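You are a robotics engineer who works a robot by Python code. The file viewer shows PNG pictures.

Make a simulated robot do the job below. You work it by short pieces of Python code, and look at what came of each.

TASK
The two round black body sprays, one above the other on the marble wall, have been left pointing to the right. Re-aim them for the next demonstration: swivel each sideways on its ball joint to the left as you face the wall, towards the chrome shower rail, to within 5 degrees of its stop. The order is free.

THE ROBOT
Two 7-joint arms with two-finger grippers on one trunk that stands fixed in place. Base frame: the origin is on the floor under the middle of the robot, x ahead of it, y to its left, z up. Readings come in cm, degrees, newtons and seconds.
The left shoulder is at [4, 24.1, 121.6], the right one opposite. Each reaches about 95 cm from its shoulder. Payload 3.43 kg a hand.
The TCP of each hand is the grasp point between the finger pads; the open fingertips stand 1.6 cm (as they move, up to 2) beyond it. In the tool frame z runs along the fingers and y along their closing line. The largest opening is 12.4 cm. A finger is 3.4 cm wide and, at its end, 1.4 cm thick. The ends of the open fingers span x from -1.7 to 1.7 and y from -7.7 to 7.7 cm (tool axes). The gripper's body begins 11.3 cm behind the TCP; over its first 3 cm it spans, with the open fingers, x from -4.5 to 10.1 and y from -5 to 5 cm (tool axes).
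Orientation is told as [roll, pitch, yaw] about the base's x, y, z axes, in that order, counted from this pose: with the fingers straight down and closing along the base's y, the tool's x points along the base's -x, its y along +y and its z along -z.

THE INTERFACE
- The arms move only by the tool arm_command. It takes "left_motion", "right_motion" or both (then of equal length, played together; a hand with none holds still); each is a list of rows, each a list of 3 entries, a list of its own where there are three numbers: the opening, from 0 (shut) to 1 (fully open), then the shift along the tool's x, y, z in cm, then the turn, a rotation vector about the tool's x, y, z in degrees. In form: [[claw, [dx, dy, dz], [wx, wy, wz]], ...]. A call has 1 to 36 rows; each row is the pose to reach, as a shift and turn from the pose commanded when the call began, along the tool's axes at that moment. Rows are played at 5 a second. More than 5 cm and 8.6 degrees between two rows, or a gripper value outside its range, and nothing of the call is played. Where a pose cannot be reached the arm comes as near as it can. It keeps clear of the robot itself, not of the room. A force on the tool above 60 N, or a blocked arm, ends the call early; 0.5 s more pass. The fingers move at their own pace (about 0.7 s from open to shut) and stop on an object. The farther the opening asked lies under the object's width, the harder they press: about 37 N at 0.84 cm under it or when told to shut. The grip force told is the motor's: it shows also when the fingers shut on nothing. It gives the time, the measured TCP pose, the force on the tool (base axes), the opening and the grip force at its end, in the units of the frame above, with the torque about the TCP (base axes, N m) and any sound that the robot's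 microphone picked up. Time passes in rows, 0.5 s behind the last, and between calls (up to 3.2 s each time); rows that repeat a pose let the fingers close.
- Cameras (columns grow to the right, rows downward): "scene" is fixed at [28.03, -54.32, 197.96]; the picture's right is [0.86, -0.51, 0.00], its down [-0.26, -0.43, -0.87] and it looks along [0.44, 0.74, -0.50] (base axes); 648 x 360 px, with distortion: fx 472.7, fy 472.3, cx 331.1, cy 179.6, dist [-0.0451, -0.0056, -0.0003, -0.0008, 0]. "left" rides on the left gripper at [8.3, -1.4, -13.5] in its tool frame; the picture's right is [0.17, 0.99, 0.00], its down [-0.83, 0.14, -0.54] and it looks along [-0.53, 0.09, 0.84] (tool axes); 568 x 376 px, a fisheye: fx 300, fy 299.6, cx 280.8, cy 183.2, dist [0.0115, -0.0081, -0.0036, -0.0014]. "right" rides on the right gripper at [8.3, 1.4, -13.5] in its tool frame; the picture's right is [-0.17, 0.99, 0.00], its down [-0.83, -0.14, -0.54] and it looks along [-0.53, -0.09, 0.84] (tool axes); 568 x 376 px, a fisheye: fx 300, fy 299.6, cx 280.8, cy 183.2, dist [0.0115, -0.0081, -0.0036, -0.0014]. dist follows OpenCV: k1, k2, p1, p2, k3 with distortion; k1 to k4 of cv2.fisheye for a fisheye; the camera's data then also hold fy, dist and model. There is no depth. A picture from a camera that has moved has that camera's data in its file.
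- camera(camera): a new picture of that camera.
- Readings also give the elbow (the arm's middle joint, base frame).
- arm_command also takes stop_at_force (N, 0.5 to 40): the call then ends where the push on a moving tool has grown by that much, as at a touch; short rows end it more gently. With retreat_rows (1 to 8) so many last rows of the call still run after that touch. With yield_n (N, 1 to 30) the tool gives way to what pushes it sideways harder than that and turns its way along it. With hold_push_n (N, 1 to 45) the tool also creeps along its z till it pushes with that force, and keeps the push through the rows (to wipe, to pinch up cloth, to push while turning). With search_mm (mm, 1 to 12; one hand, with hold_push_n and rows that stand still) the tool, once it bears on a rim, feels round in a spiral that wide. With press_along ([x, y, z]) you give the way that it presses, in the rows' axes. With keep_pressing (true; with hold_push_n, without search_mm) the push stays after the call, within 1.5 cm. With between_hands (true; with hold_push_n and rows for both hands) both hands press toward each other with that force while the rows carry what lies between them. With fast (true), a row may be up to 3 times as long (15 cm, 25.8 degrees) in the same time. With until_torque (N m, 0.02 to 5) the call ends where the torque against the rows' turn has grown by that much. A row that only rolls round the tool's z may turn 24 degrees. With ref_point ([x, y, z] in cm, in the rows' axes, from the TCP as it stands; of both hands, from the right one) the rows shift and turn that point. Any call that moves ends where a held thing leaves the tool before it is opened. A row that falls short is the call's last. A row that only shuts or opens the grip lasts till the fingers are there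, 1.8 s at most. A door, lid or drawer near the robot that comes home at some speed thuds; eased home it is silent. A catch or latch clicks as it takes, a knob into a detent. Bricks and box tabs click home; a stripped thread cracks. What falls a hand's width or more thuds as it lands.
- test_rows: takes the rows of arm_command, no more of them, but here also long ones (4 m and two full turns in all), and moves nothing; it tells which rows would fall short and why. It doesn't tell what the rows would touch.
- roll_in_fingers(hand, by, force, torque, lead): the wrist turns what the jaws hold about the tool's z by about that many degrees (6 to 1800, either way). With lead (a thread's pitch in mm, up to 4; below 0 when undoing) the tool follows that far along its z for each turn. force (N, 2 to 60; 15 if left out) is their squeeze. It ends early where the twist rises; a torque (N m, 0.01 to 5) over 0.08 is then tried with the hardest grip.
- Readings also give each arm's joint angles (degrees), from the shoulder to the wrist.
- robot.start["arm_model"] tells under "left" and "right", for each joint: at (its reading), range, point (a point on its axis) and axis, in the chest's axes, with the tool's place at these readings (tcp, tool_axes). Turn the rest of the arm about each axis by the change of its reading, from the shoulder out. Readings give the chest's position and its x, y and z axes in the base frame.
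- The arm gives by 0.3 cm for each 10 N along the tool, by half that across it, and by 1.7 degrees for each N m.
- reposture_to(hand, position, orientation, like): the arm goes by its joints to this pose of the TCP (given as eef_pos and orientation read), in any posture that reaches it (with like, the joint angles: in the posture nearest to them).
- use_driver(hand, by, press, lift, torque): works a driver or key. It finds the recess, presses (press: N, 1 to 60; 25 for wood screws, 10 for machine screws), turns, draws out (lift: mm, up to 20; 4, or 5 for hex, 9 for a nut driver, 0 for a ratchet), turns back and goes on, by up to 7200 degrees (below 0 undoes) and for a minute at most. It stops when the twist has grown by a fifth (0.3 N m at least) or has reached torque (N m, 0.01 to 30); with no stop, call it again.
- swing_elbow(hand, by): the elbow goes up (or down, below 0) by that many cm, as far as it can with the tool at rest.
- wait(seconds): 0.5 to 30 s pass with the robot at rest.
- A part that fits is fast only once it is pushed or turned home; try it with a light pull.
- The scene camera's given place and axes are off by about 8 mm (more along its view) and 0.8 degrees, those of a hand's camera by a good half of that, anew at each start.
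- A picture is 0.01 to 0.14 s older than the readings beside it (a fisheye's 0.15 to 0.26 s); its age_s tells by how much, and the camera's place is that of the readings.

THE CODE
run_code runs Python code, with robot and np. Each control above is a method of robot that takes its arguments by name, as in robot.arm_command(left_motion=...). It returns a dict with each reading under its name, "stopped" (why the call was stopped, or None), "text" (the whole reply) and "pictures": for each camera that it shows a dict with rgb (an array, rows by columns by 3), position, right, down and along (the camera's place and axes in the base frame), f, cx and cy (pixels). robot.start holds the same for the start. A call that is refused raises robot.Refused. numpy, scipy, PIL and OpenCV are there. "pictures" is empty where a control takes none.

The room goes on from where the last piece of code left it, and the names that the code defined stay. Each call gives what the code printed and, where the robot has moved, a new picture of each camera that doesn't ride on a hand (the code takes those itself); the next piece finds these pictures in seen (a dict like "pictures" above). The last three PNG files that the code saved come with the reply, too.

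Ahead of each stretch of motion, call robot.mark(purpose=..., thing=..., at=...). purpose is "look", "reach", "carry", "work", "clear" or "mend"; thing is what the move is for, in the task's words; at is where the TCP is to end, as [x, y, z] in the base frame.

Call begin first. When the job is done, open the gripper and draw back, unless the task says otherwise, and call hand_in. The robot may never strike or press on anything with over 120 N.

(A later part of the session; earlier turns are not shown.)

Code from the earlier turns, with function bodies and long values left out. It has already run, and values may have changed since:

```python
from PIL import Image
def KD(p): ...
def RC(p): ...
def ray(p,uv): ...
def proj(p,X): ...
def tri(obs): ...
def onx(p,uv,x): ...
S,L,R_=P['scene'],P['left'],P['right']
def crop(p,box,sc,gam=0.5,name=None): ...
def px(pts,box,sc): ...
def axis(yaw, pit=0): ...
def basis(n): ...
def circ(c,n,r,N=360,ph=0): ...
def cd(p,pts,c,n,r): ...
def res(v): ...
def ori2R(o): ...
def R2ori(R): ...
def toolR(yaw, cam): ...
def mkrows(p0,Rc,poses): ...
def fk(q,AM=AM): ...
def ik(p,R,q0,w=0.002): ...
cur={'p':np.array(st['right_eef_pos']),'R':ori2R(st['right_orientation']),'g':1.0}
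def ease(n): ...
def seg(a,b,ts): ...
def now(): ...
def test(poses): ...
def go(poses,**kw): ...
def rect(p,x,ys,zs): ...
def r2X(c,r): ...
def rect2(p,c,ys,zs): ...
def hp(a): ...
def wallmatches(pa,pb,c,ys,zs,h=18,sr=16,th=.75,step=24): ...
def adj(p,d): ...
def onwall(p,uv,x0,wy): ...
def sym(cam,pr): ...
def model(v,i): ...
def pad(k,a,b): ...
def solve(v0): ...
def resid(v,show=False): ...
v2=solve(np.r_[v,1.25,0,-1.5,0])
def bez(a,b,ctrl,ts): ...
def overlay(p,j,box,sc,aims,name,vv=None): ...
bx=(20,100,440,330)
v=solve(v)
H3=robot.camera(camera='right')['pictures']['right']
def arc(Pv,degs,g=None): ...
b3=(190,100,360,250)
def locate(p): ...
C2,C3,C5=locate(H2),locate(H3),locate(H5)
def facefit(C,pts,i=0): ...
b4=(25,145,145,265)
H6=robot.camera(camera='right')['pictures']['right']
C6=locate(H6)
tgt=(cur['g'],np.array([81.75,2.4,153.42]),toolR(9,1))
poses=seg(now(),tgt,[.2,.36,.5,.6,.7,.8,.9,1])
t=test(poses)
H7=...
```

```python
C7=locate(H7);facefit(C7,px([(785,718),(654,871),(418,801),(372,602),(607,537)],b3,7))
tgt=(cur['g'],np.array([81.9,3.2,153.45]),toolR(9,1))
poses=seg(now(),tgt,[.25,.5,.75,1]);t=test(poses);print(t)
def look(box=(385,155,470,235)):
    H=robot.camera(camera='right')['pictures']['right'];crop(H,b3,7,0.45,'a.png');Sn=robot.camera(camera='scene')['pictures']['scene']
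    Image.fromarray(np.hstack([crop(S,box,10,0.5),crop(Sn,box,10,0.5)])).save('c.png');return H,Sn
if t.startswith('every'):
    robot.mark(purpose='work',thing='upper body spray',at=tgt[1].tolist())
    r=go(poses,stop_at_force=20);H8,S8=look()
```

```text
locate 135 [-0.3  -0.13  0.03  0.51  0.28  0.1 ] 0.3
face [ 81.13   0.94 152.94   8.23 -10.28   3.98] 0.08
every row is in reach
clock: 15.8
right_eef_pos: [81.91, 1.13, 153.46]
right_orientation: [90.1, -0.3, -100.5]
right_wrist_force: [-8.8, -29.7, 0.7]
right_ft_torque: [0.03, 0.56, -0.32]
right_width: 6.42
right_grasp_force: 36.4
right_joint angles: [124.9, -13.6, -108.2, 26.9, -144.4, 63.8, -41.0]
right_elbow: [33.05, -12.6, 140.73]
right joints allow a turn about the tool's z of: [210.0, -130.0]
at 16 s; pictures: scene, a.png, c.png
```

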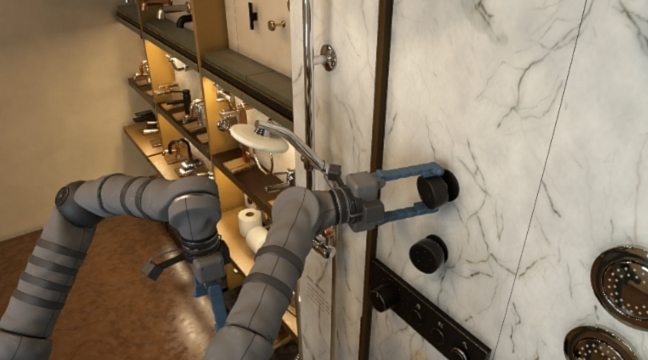

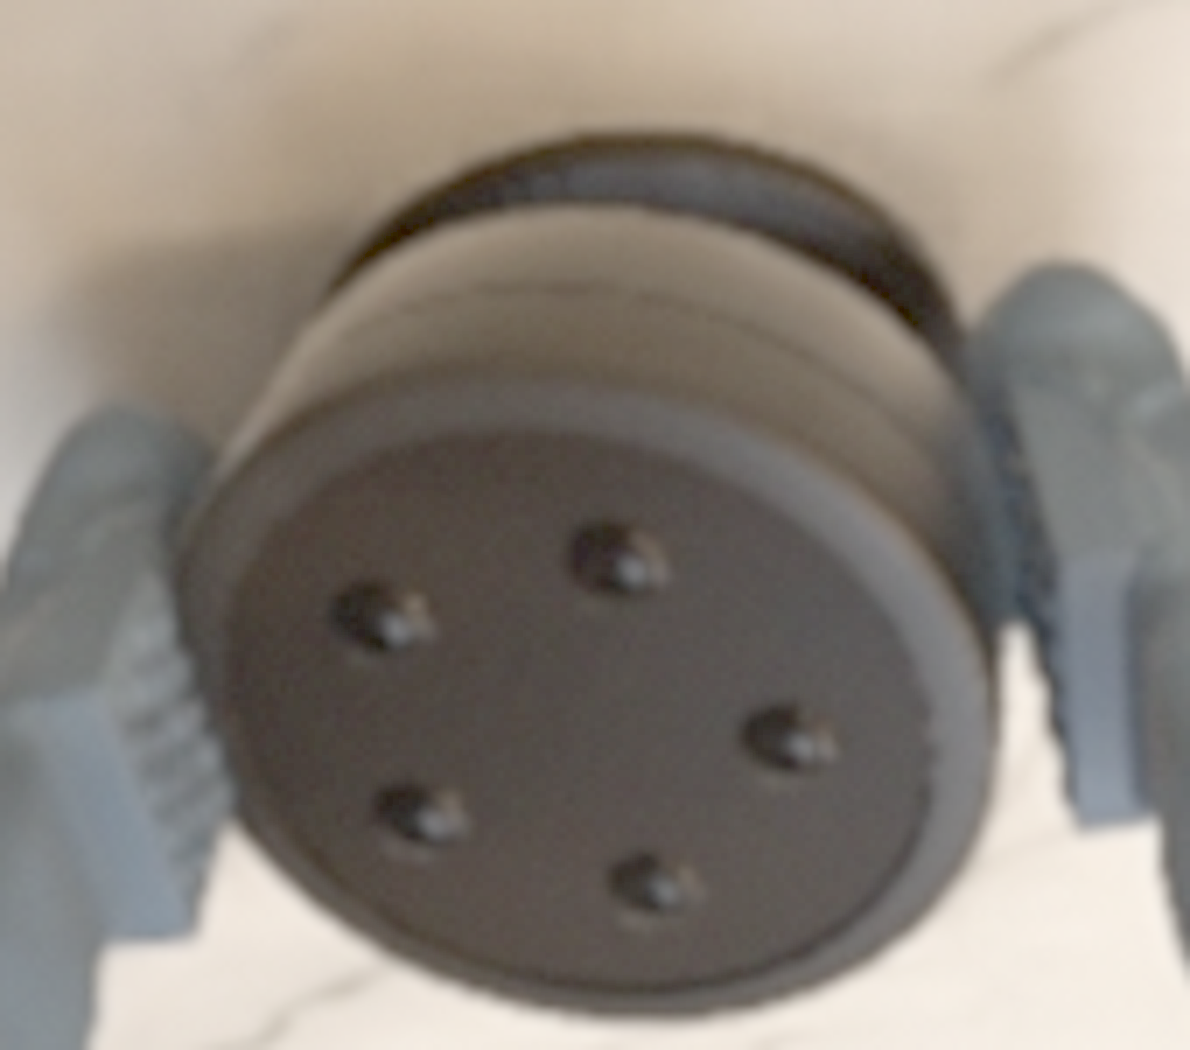

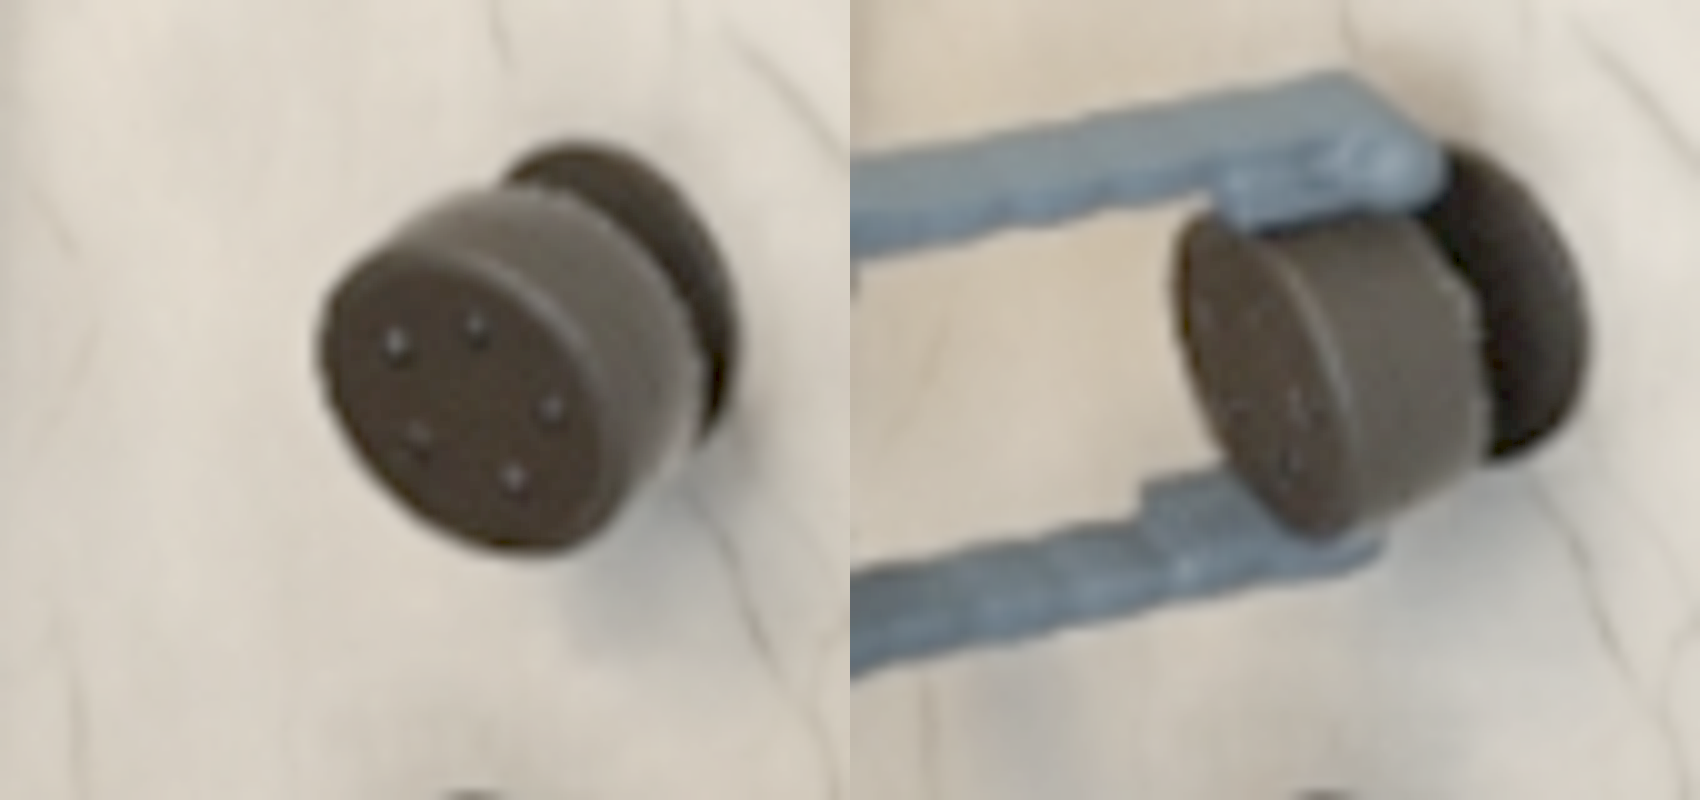

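```python
C8=locate(H8);facefit(C8,px([(790,737),(654,884),(420,814),(380,617),(616,560)],b3,7))
facefit(C5,px([(541,679),(546,793),(372,759),(254,626),(347,567)],b4,8),1)
facefit(C2,px([(265,460),(250,542),(173,516),(135,418),(190,379)],bx,4),1)
crop(H8,(0,60,400,330),4,0.5,'a.png')
```

```text
locate 125 [-0.16 -0.19  0.04 -0.2   0.05  0.11] 0.41
face [ 81.16   0.92 152.94   8.82  -9.91   4.37] 0.11
face [ 8.1180e+01 -6.0000e-01  1.3854e+02 -1.7030e+01  2.0000e-02  2.4100e+00] 0.1
face [ 81.45  -0.67 138.29 -15.9    0.18   2.02] 0.13
at 16 s; pictures: a.png
```

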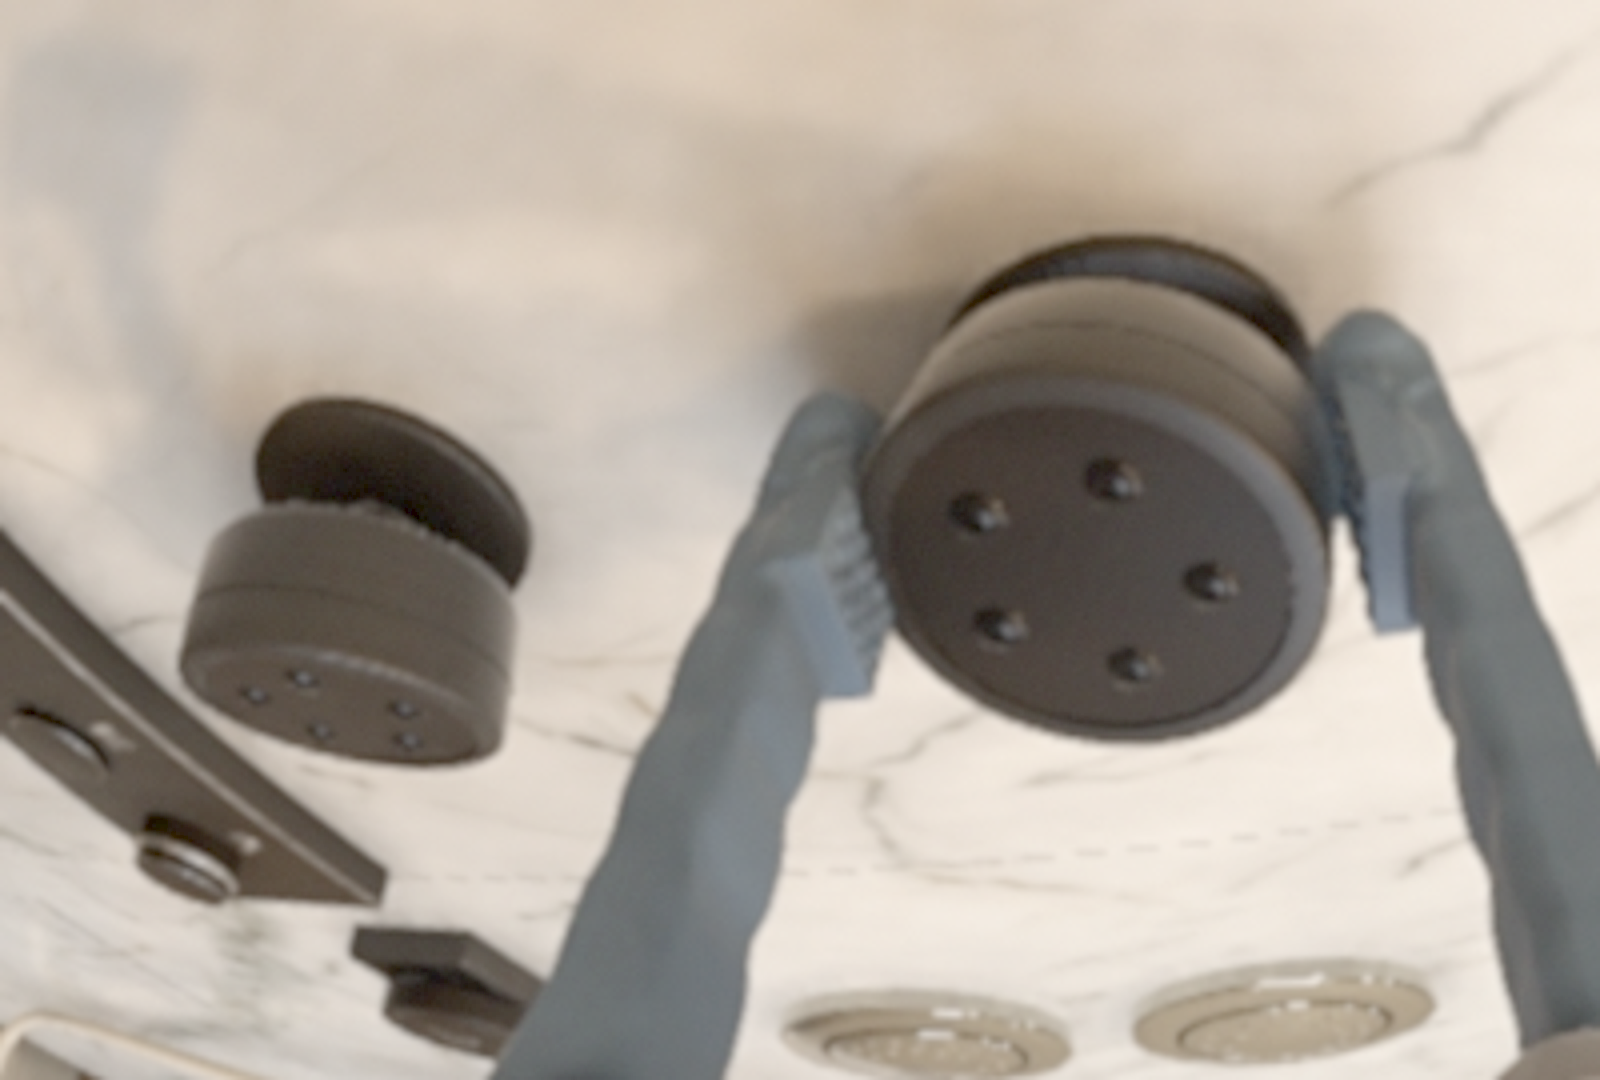

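```python
rel=(cur['g'],np.array([81.85,1.3,153.42]),toolR(9.5,1))
opn=(0.74,np.array([81.85,1.15,153.42]),rel[2])
back=(0.74,np.array([78.3,1.2,153.42]),toolR(6,1))
poses1=seg(now(),rel,[.5,1])+[opn]+[(0.74,opn[1]+axis(9)*d,opn[2]) for d in (0.0,0.05)]+seg(opn,back,[.2,.55,1])
a1=-16.3;G1=np.array([81.25,-0.62,138.55])-axis(a1)*0.3;hy=a1-4
pre=(0.72,G1+axis(hy)*3.5,toolR(hy,1))
poses2=bez(back,pre,[back[1]+[-4.5,0,0],pre[1]+axis(hy)*4.5],np.linspace(0,1,11)[1:])+seg(pre,(0.72,G1,pre[2]),[.38,.7,.9,1])
t=test(poses1+poses2);print(t)
for g_,p_,R__ in poses2: print(p_.round(1),end=' ')
if t.startswith('every'):
    robot.mark(purpose='clear',thing='upper body spray',at=back[1].tolist())
    r=go(poses1)
    if not r['stopped']:
        H9=robot.camera(camera='right')['pictures']['right']
        robot.mark(purpose='reach',thing='lower body spray',at=G1.tolist())
        r=go(poses2)
        H10=robot.camera(camera='right')['pictures']['right'];crop(H9,(0,60,400,330),4,0.5,'a.png');overlay(H10,1,(148,40,568,290),4,[8.5,a1],'r.png')
```

```text
right hand would fall short: row 16, 17, 18, 19, 20, 21 (row 16: joint 5 at its end (1 is at the shoulder); short by 0.8 cm and 1.0 degrees; another posture of the arm reaches the last pose)
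[ 77.1   1.1 153. ] [ 76.2   0.7 151.9] [ 75.5   0.3 150.2] [ 75.1  -0.3 148.2] [ 75.   -0.9 146. ] [ 75.2  -1.4 143.8] [ 75.6  -1.8 141.8] [ 76.2  -2.  140.1] [ 77.1  -2.  139. ] [ 78.3  -1.8 138.6] [ 79.5  -1.3 138.6] [ 80.6  -0.9 138.6] [ 81.2  -0.7 138.6] [ 81.5  -0.5 138.6]
at 16 s; pictures: scene
```

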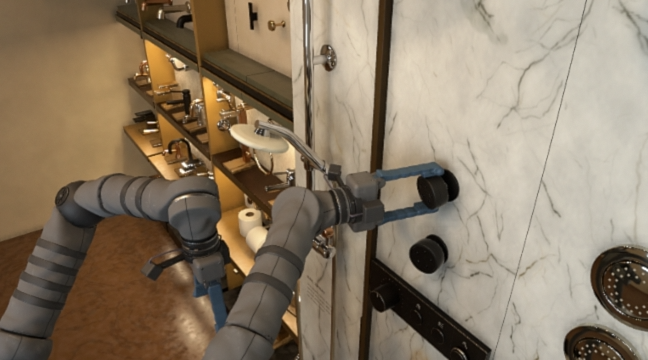

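```python
def plan2(hy):
    pre=(0.72,G1+axis(hy)*3.5,toolR(hy,1))
    return bez(back,pre,[back[1]+[-4.5,0,0],pre[1]+axis(hy)*4.5],np.linspace(0,1,11)[1:])+seg(pre,(0.72,G1,pre[2]),[.38,.7,.9,1])
for hy in (-28,-16,-13,-10,-7,-4):
    p2=plan2(hy);p3=seg(p2[-1],(.72,np.array([81.6,3,138.55]),toolR(8,1)),np.linspace(0,1,9)[1:])
    print(hy,test(poses1+p2+p3))
```

```text
-28 right hand would fall short: row 25 (row 25: joint 5 at its end (1 is at the shoulder); short by 0.6 cm and 4.0 degrees; another posture of the arm reaches the last pose)
-16 right hand would fall short: row 17, 18, 19, 20, 21, 22 (row 17: joint 5 at its end (1 is at the shoulder); short by 1.4 cm and 2.0 degrees; another posture of the arm reaches the last pose)
-13 right hand would fall short: row 17, 18, 19, 20, 21 (row 17: joint 5 at its end (1 is at the shoulder); short by 0.4 cm and 1.0 degrees; another posture of the arm reaches the last pose)
-10 every row is in reach
-7 every row is in reach
-4 every row is in reach
at 16 s; pictures: scene
```

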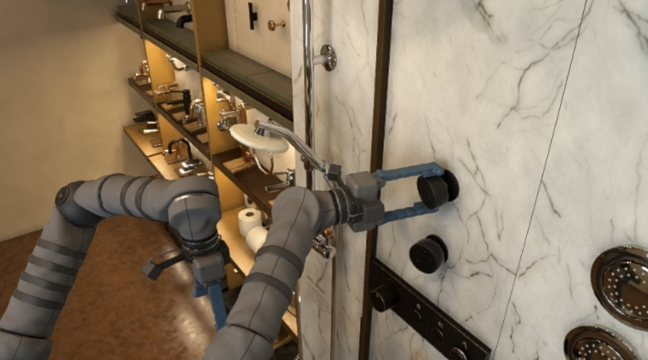

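```python
poses2=plan2(-9);p3=seg(poses2[-1],(.72,np.array([81.6,3,138.55]),toolR(11,1)),np.linspace(0,1,9)[1:])
t=test(poses1+poses2+p3);print(t)
if t.startswith('every'):
    robot.mark(purpose='clear',thing='upper body spray',at=back[1].tolist())
    r=go(poses1)
    H9=robot.camera(camera='right')['pictures']['right'];crop(H9,(0,60,400,330),4,0.5,'a.png')
    if not r['stopped']:
        cur['p']=np.array(r['right_eef_pos']);cur['R']=ori2R(r['right_orientation'])  # free air: resync
        t=test(poses2);print(t)
        if t.startswith('every'):
            robot.mark(purpose='reach',thing='lower body spray',at=G1.tolist())
            r=go(poses2)
            H10=robot.camera(camera='right')['pictures']['right'];overlay(H10,1,(148,40,568,290),4,[8.5,a1],'r.png')
```

```text
every row is in reach
clock: 18.0
right_eef_pos: [78.31, 1.13, 153.1]
right_orientation: [90.9, -0.9, -95.6]
right_wrist_force: [-0.2, -0.1, 1.0]
right_ft_torque: [0.02, -0.02, 0.02]
right_width: 9.16
right_grasp_force: 0.2
right_joint angles: [133.3, -1.8, -113.9, 54.4, -145.0, 65.8, -28.2]
right_elbow: [31.62, -20.24, 145.83]
right joints allow a turn about the tool's z of: [210.0, -150.0]
every row is in reach
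clock: 21.2
right_eef_pos: [81.35, -0.42, 138.51]
right_orientation: [90.1, 0.0, -81.3]
right_wrist_force: [0.0, -0.2, 0.1]
right_ft_torque: [0.02, 0.03, 0.0]
right_width: 8.88
right_grasp_force: 0.0
right_joint angles: [127.1, 10.2, -122.8, 74.9, -162.0, 49.2, 2.3]
right_elbow: [34.25, -28.22, 142.21]
right joints allow a turn about the tool's z of: [180.0, -200.0]
at 21 s; pictures: scene, a.png, r.png
```

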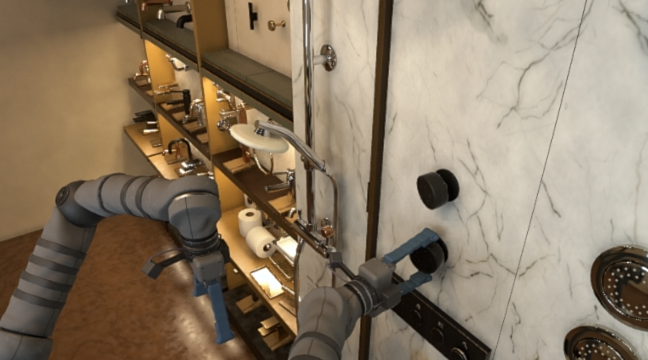

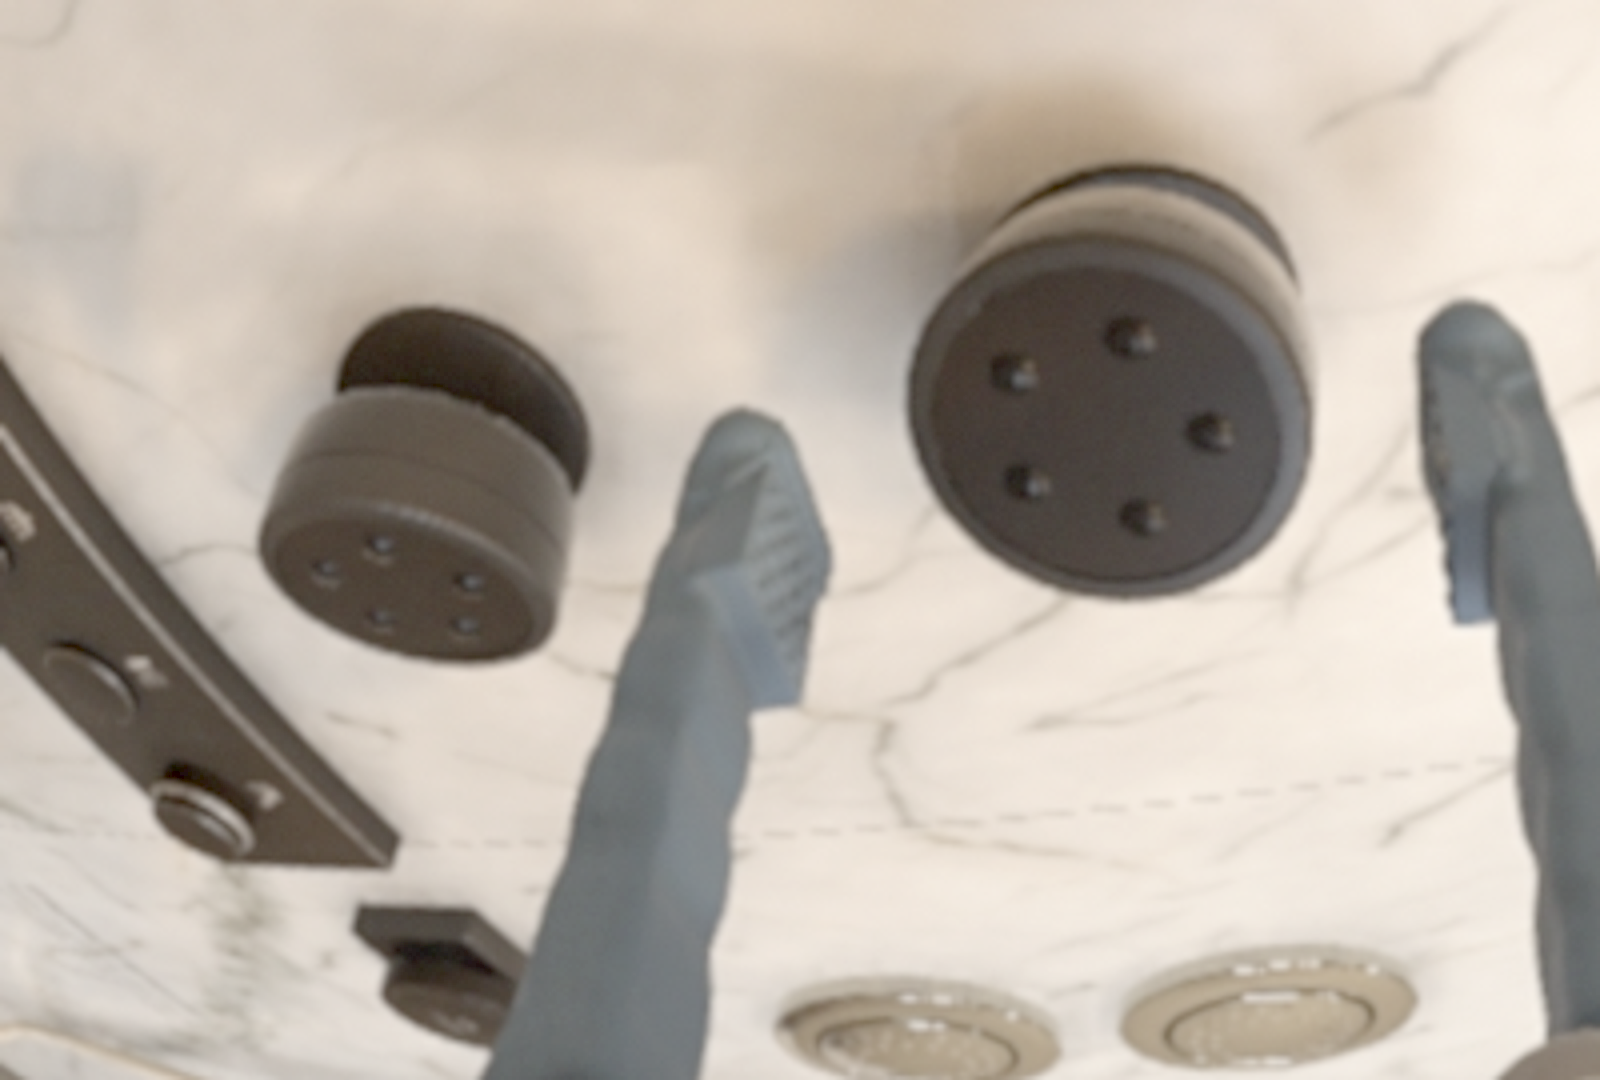

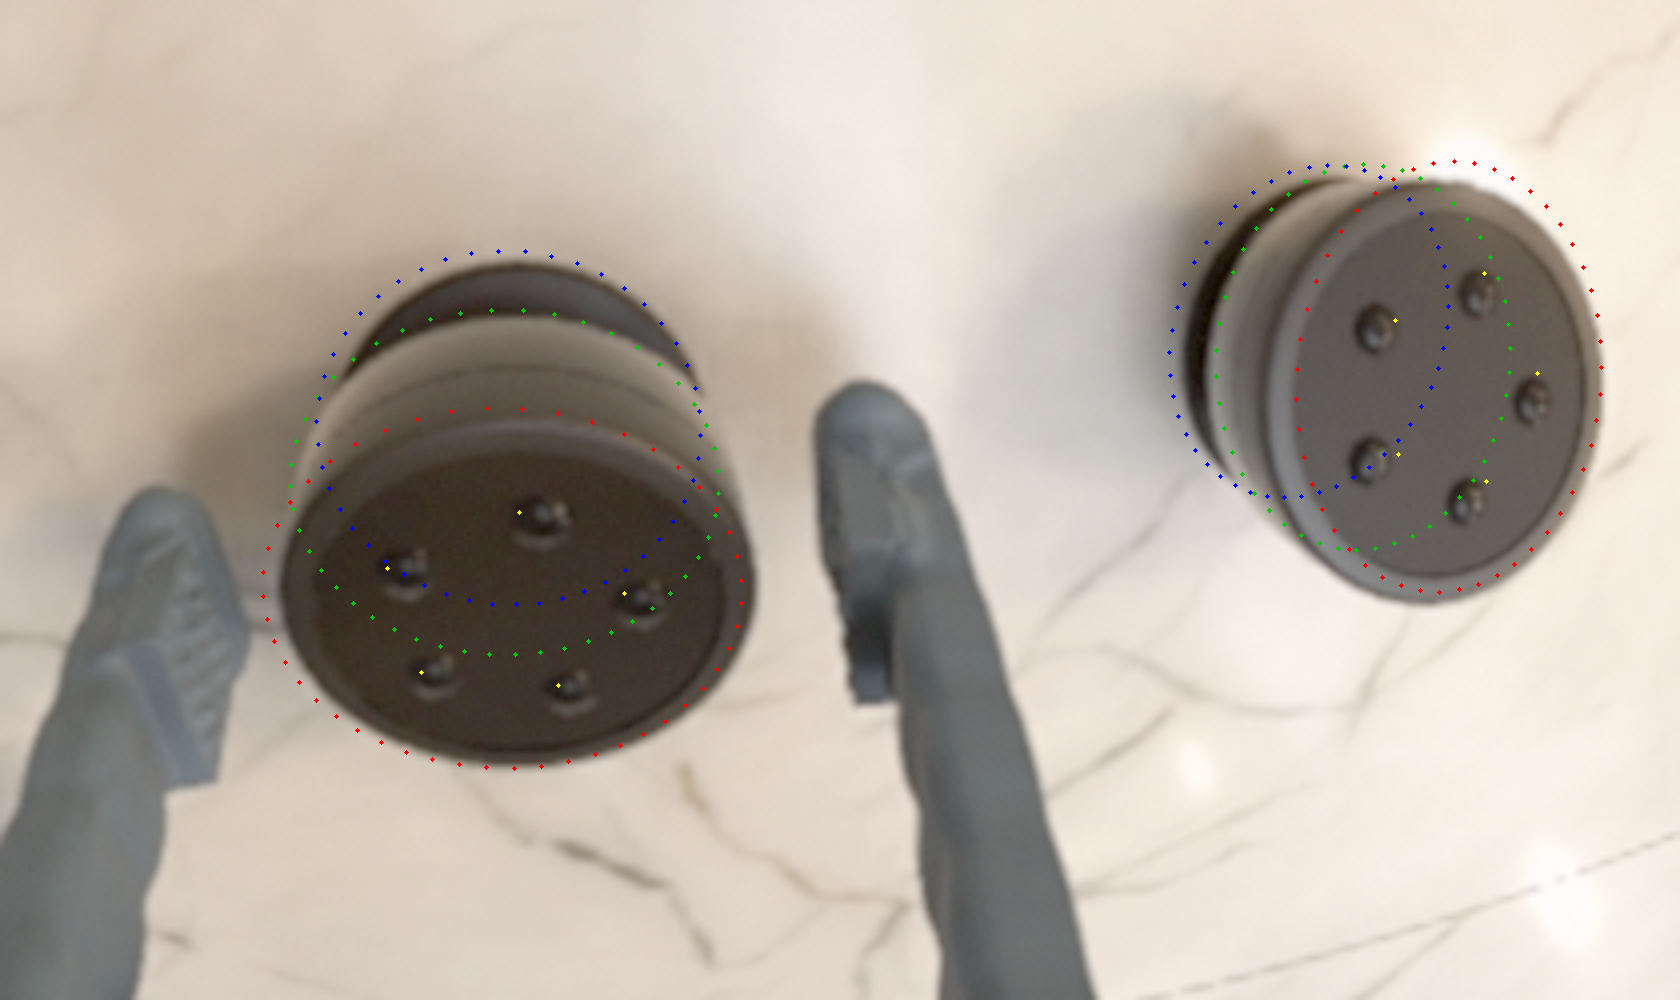

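```python
b5=(148,40,568,290);b6=(0,60,400,330)
C9,C10=locate(H9),locate(H10)
facefit(C9,px([(1210,432),(1142,518),(1026,481),(1014,372),(1130,337)],b6,4))
facefit(C10,px([(1532,401),(1467,502),(1369,461),(1376,328),(1479,293)],b5,4))
nl=px([(640,602),(568,691),(434,674),(405,574),(542,520)],b5,4)
facefit(C10,nl,1)
T10=(np.array(r['right_eef_pos']),ori2R(r['right_orientation']))
for vv in (v,v2):
    u=facefit(adj(H10,vv[19:25]),nl,1);print('tool frame',(T10[1].T@(u[:3]-T10[0])).round(2))
    u=facefit(adj(H3,vv[19:25]),px([(1120,358),(1051,470),(913,436),(884,305),(1015,250)],bx,4));print('upper gripped',(ori2R([90.3,.2,-62]).T@(u[:3]-1.2*axis(u[3],u[4])-[81.61,-.52,153.5])).round(2))
```

```text
locate 183 [-0.15 -0.47 -0.13 -0.37  0.4  -0.16] 0.33
locate 85 [-0.27  0.01 -0.39  0.07  0.34 -0.05] 0.42
face [ 81.18   0.89 152.99   9.18  -9.34   5.09] 0.09
face [ 80.91   0.94 152.72   9.04  -9.84   4.73] 0.07
face [ 81.09  -0.6  138.38 -17.56   0.61   2.15] 0.19
face [ 81.44  -0.79 138.51 -17.54   0.83   2.41] 0.19
tool frame [-0.38 -0.    0.04]
face [ 81.26  -0.61 153.15 -17.35  -7.77   1.04] 0.11
upper gripped [-0.13 -0.19  0.81]
face [ 81.15  -0.87 138.51 -17.54   0.44   2.42] 0.19
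tool frame [-0.41  0.   -0.27]
face [ 81.01  -0.78 153.15 -17.33  -8.14   1.18] 0.11
upper gripped [-0.16 -0.18  0.51]
at 21 s; pictures: none, as the robot has not moved
```

```python
cur['p'],cur['R']=T10[0].copy(),toolR(-8.8,1)
gp=(0.42,np.array([81.55,-0.6,138.66]),cur['R'])
tgt=(0.42,np.array([81.55,2.5,138.66]),toolR(11,1))
sw=[(g_,gp[1]+(tgt[1]-gp[1])*s,R__) for (g_,_,R__),s in zip(seg(gp,tgt,[.02,.07,.16,.27,.38,.49,.6,.71,.82,.92,1]),[.12,.25,.36,.45,.54,.63,.72,.8,.88,.95,1])]
t=test([gp]+sw);print(t)
if t.startswith('every'):
    r=go([gp]*4)
    if not r['stopped'] and 6<r['right_width']<7 and np.linalg.norm(r['right_wrist_force'])<12:
        robot.mark(purpose='work',thing='lower body spray',at=[81.6,1.1,138.6])
        r=go(sw,stop_at_force=34)
    H11,S11=look((378,220,463,300))
```

```text
every row is in reach
clock: 22.7
right_eef_pos: [81.68, -0.58, 138.65]
right_orientation: [89.8, 0.1, -81.2]
right_wrist_force: [0.2, 1.9, -2.0]
right_mean force: [-0.89, 0.14, -0.49]
right_ft_torque: [0.04, 0.02, -0.01]
right_width: 6.64
right_grasp_force: 36.7
right_joint angles: [127.1, 10.2, -122.7, 74.4, -161.4, 48.6, 1.9]
right_elbow: [34.07, -27.78, 142.05]
right joints allow a turn about the tool's z of: [180.0, -200.0]
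clock: 25.5
right_eef_pos: [81.41, 0.99, 138.7]
right_orientation: [88.9, 0.3, -102.6]
right_wrist_force: [-13.1, -24.2, -9.7]
right_ft_torque: [-0.07, 0.4, -0.41]
right_width: 6.53
right_grasp_force: 36.6
right_joint angles: [127.0, -7.6, -128.0, 57.9, -149.6, 71.2, -9.9]
right_elbow: [33.78, -16.67, 141.63]
right joints allow a turn about the tool's z of: [190.0, -170.0]
at 26 s; pictures: scene, a.png, c.png
```

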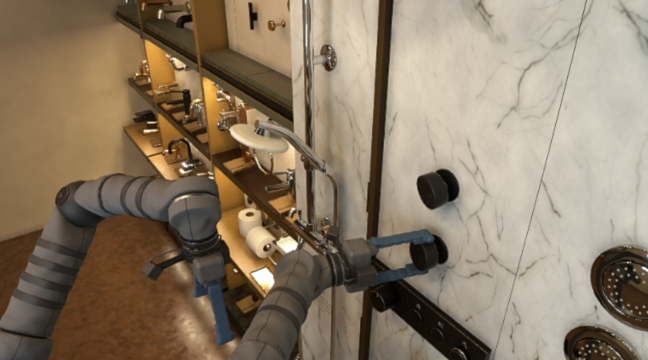

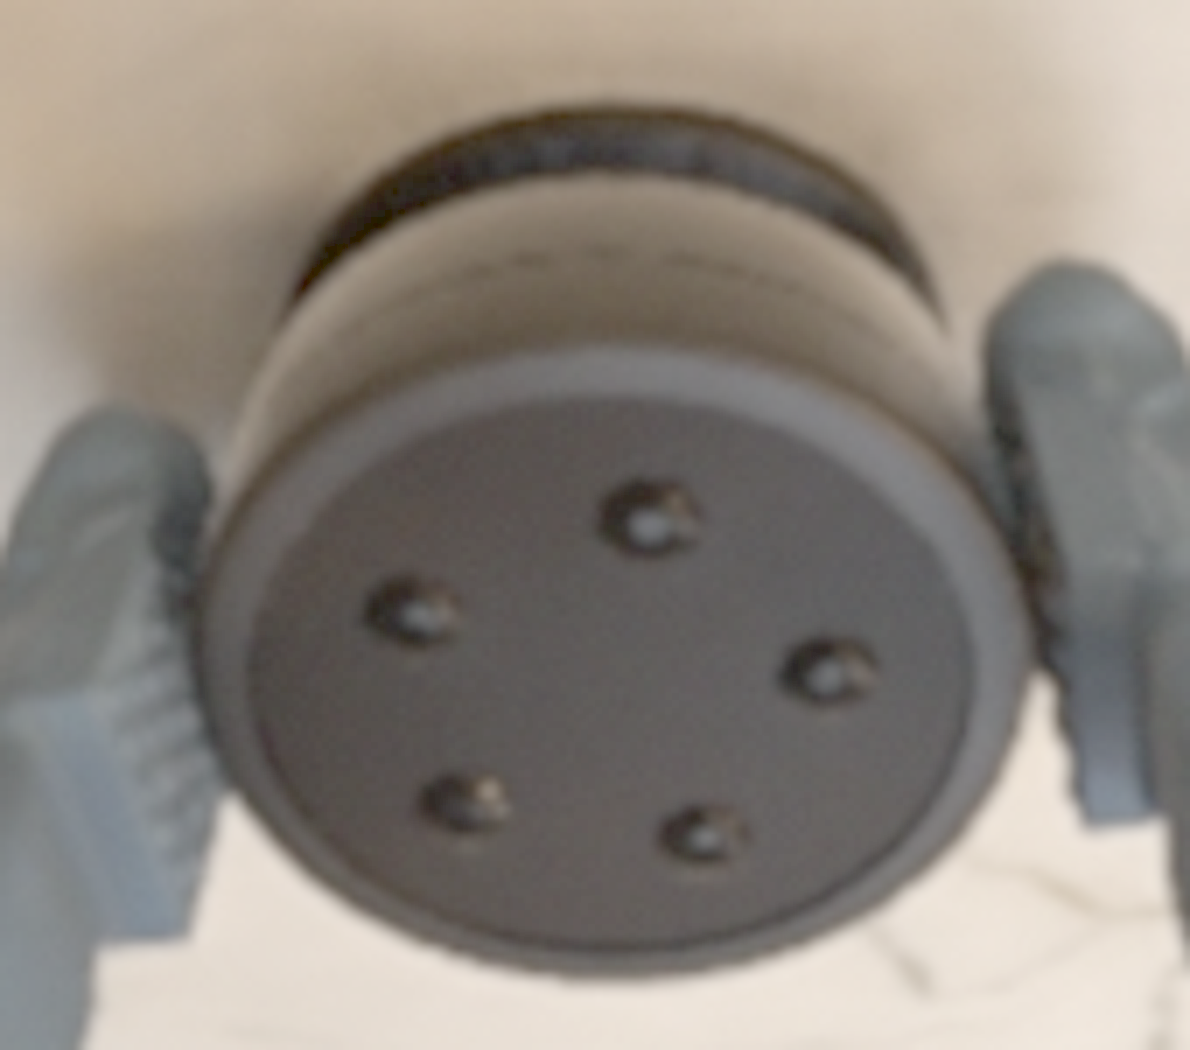

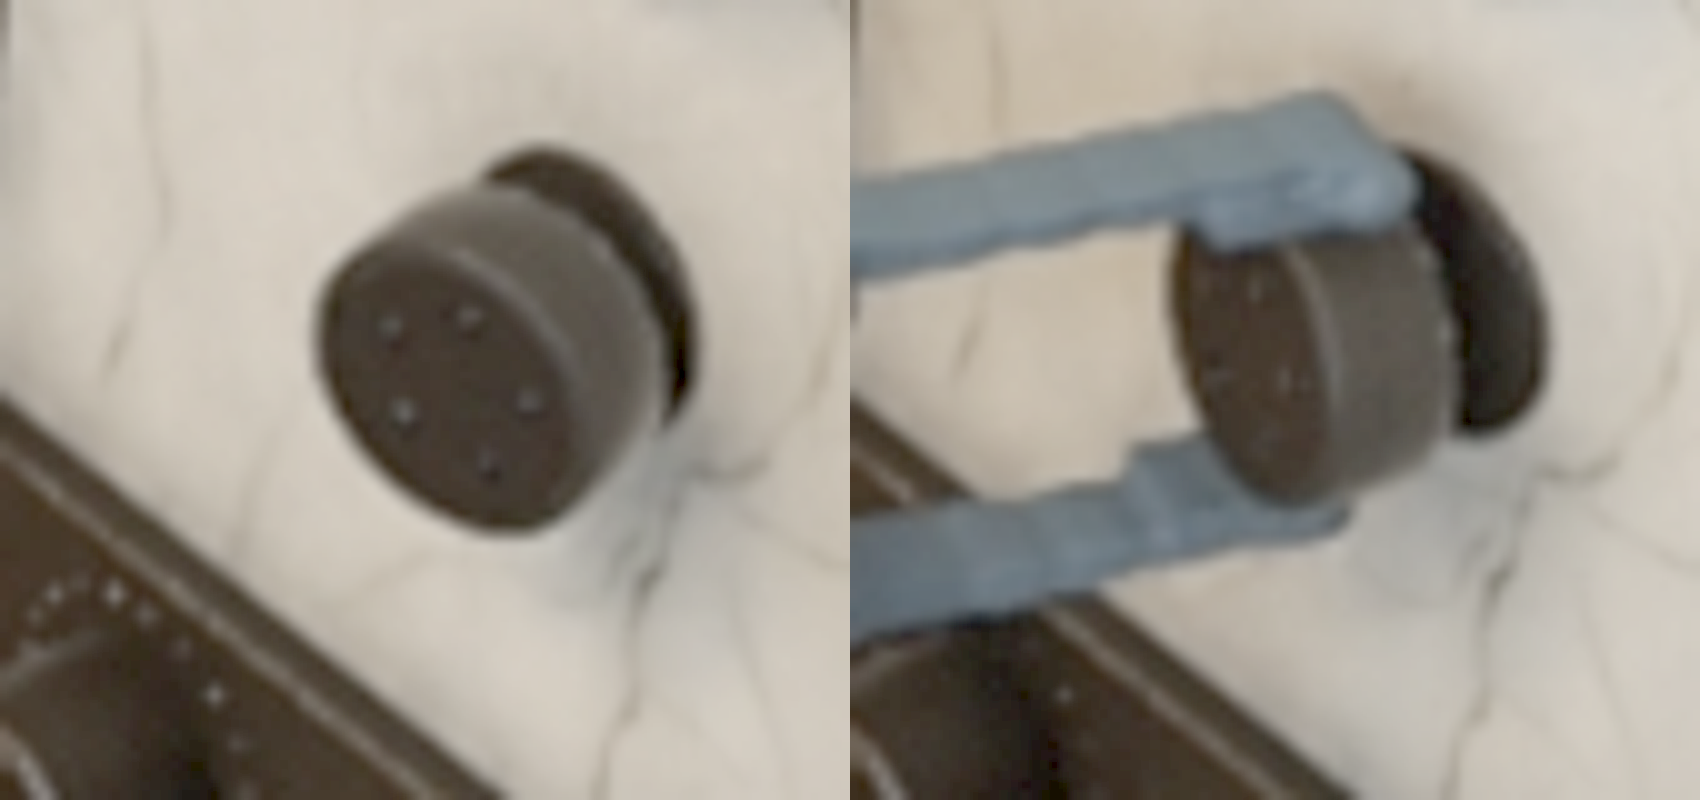

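```python
C11=locate(H11);facefit(C11,px([(828,671),(703,832),(464,801),(412,610),(650,517)],b3,7),1)
b7=(420,90,568,230);crop(H11,b7,7,0.5,'a.png')
```

```text
locate 63 [-0.36 -0.18 -0.09  0.06  0.3   0.08] 0.41
face [ 81.02   1.   138.42   8.09   0.16   1.87] 0.1
at 26 s; pictures: a.png
```

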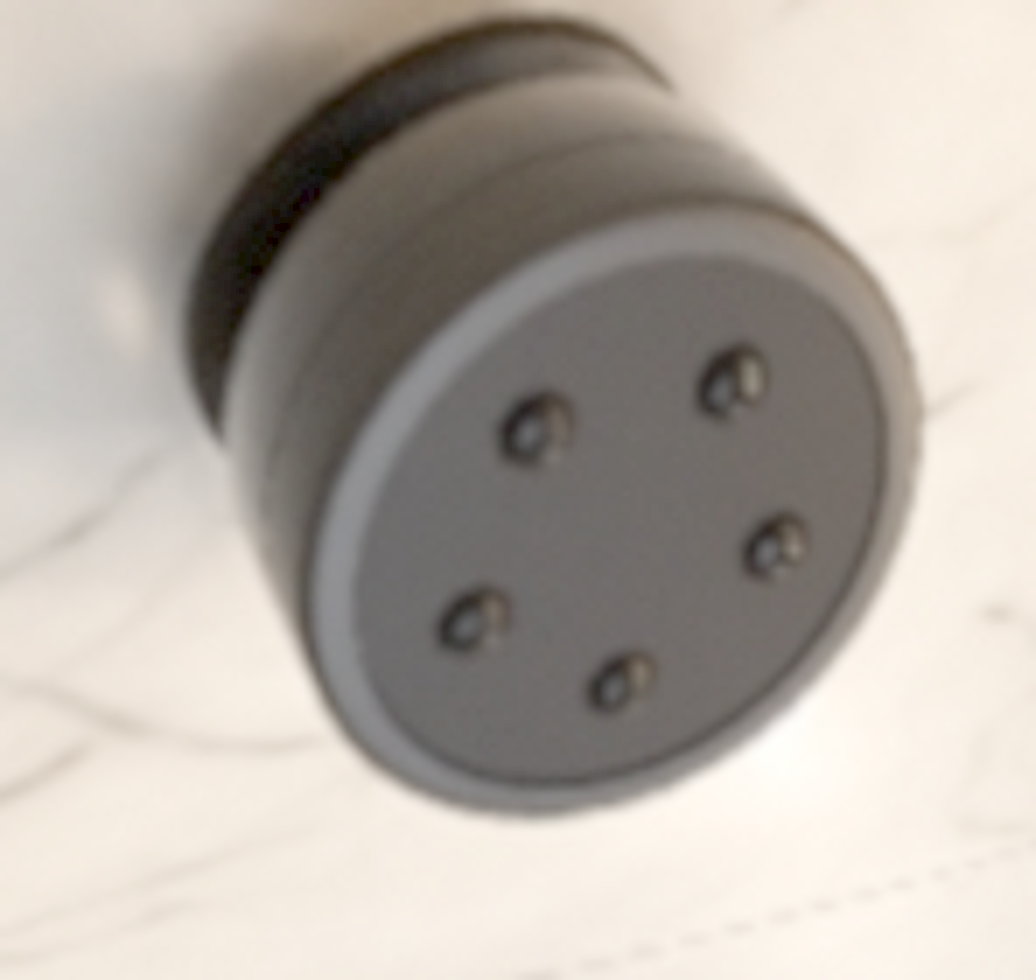

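```python
tgt=(cur['g'],np.array([81.35,2.7,138.58]),toolR(19,1))
poses=seg(now(),tgt,[.2,.4,.6,.8,1]);t=test(poses);print(t)
if t.startswith('every'):
    robot.mark(purpose='work',thing='lower body spray',at=[81.5,1.3,138.6])
    r=go(poses,stop_at_force=25);H12,S12=look((378,220,463,300))
    Image.fromarray(np.hstack([crop(k,(378,220,463,300),10,0.5) for k in (S11,S12)])).save('c.png')
```

```text
every row is in reach
clock: 27.4
right_eef_pos: [81.53, 1.54, 138.6]
right_orientation: [89.2, 0.3, -110.0]
right_wrist_force: [-5.4, -19.1, -4.8]
right_ft_torque: [-0.03, 0.36, -0.29]
right_width: 6.42
right_grasp_force: 37.0
right_joint angles: [124.2, -14.6, -130.2, 46.7, -146.3, 77.6, -16.1]
right_elbow: [33.92, -12.52, 139.7]
right joints allow a turn about the tool's z of: [190.0, -60.0]
at 27 s; pictures: scene, a.png, c.png
```

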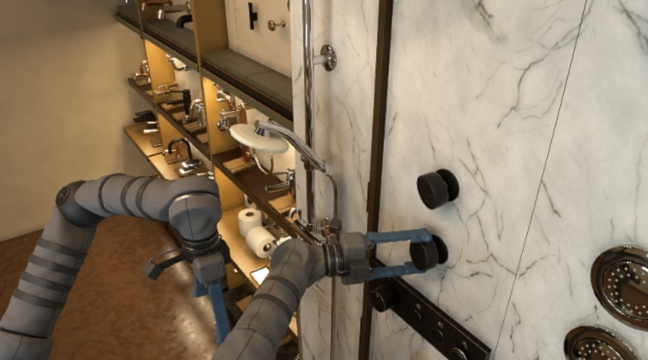

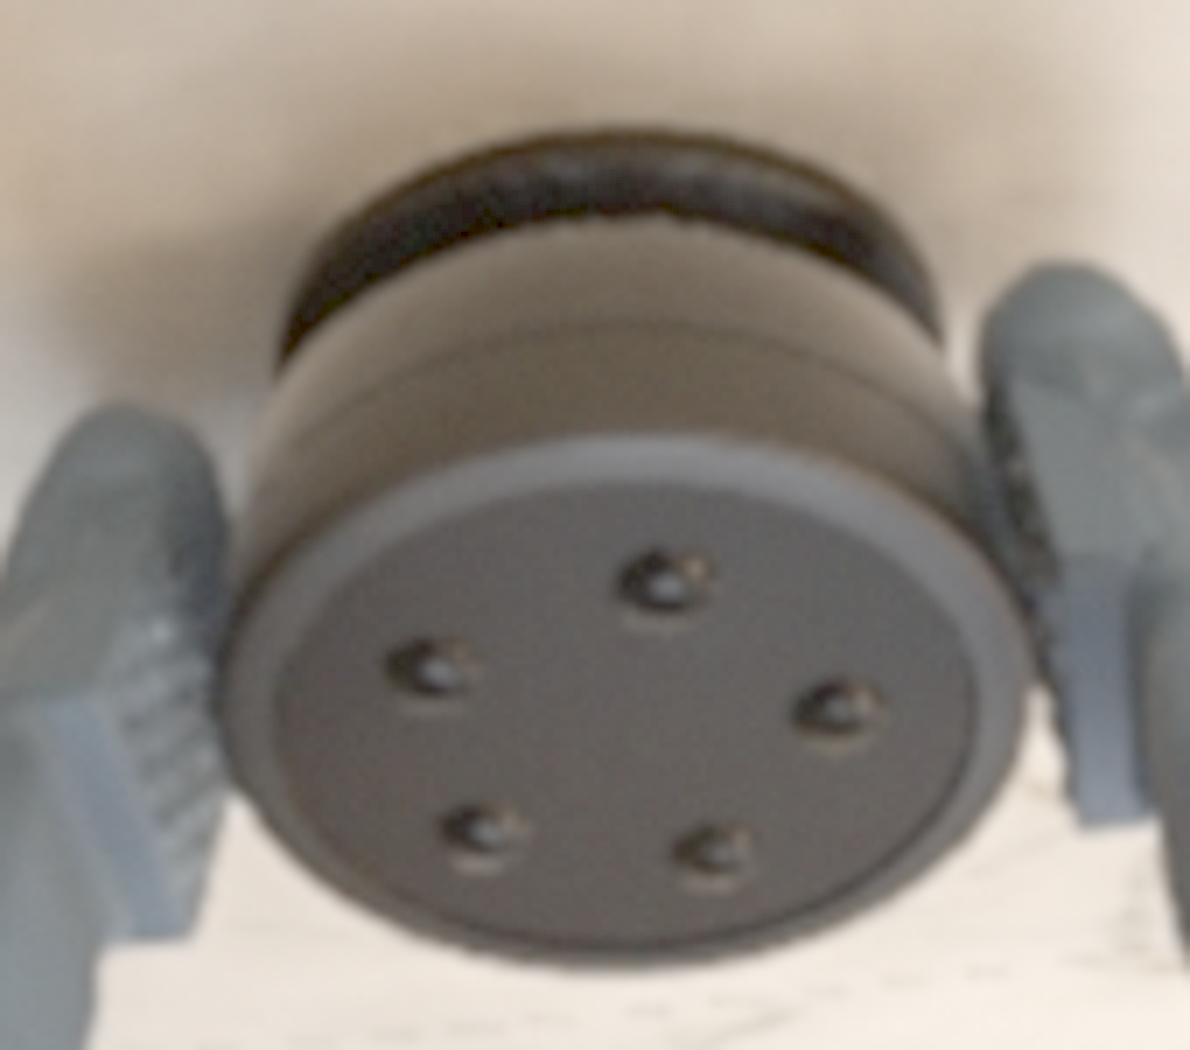

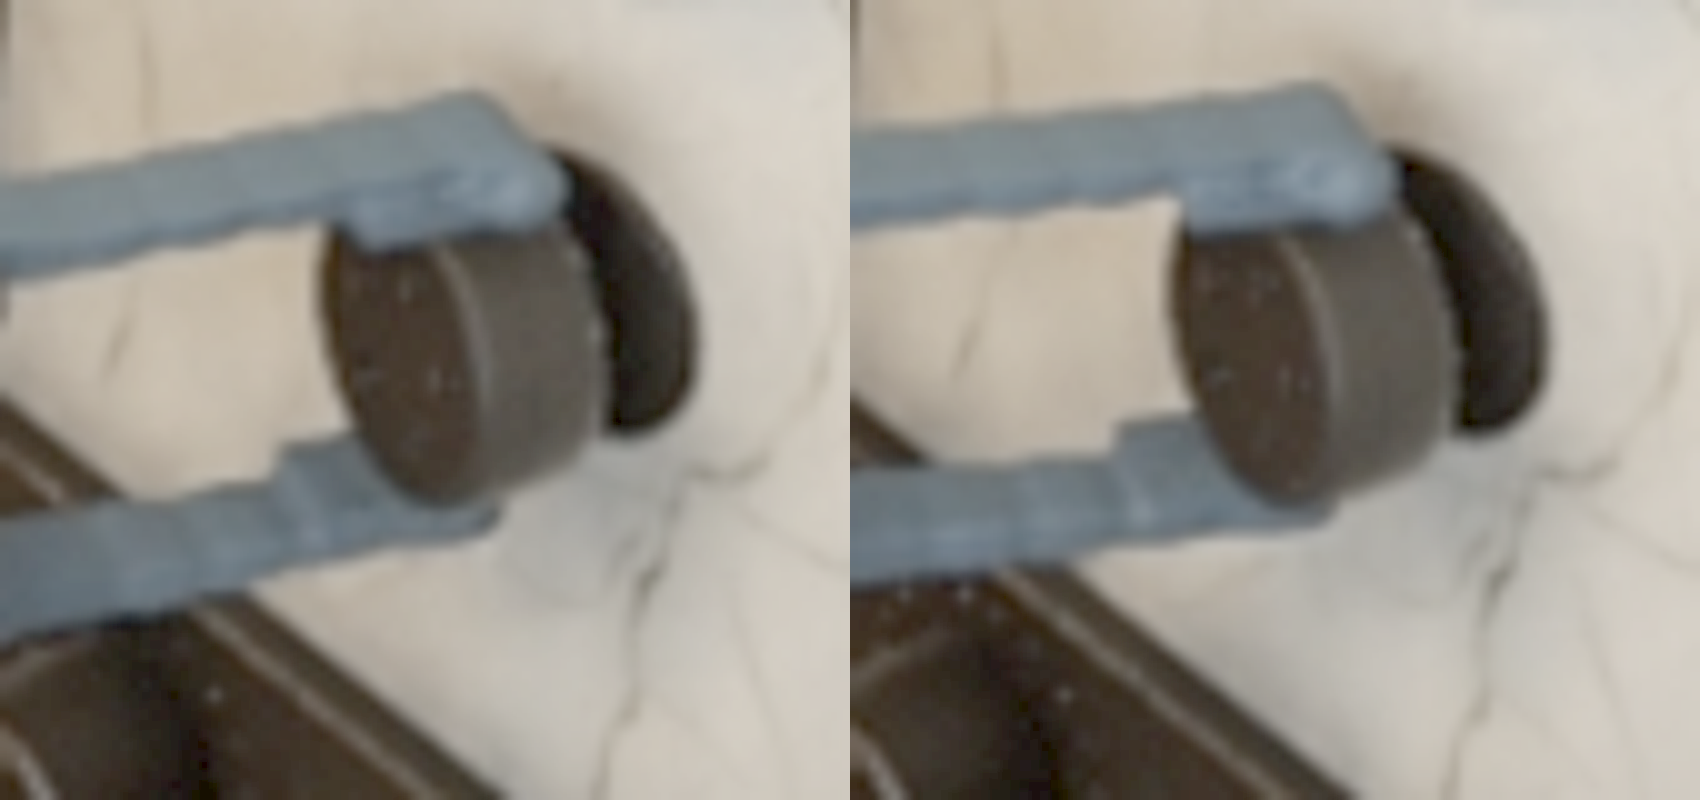

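```python
rel=(cur['g'],np.array([81.48,1.75,138.6]),toolR(19.5,1))
opn=(0.8,np.array([81.48,1.6,138.6]),rel[2])
end=(0.8,np.array([69.,-1.,138.6]),toolR(4,1))
poses=seg(now(),rel,[.5,1])+[opn]+[(0.8,opn[1]+axis(19)*d,opn[2]) for d in (0.0,0.05)]+bez(opn,end,[opn[1]+axis(12)*6],ease(9))
t=test(poses);print(t)
if t.startswith('every'):
    robot.mark(purpose='clear',thing='lower body spray',at=end[1].tolist())
    r=go(poses)
    H13=robot.camera(camera='right')['pictures']['right'];S13=robot.camera(camera='scene')['pictures']['scene']
    b8=(210,40,480,190);crop(H13,b8,6,0.5,'a.png')
    Image.fromarray(np.hstack([crop(k,(360,150,510,360),5,0.55) for k in (S,S13)])).save('c.png')
```

```text
every row is in reach
clock: 31.0
right_eef_pos: [69.13, -1.0, 138.83]
right_orientation: [90.0, 0.2, -94.1]
right_wrist_force: [0.2, 0.2, 0.4]
right_ft_torque: [0.01, 0.01, -0.03]
right_width: 9.89
right_grasp_force: 0.2
right_joint angles: [143.8, 5.9, -128.4, 97.9, -157.9, 78.1, 4.7]
right_elbow: [27.08, -25.67, 150.28]
right joints allow a turn about the tool's z of: [170.0, -200.0]
at 31 s; pictures: scene, a.png, c.png
```

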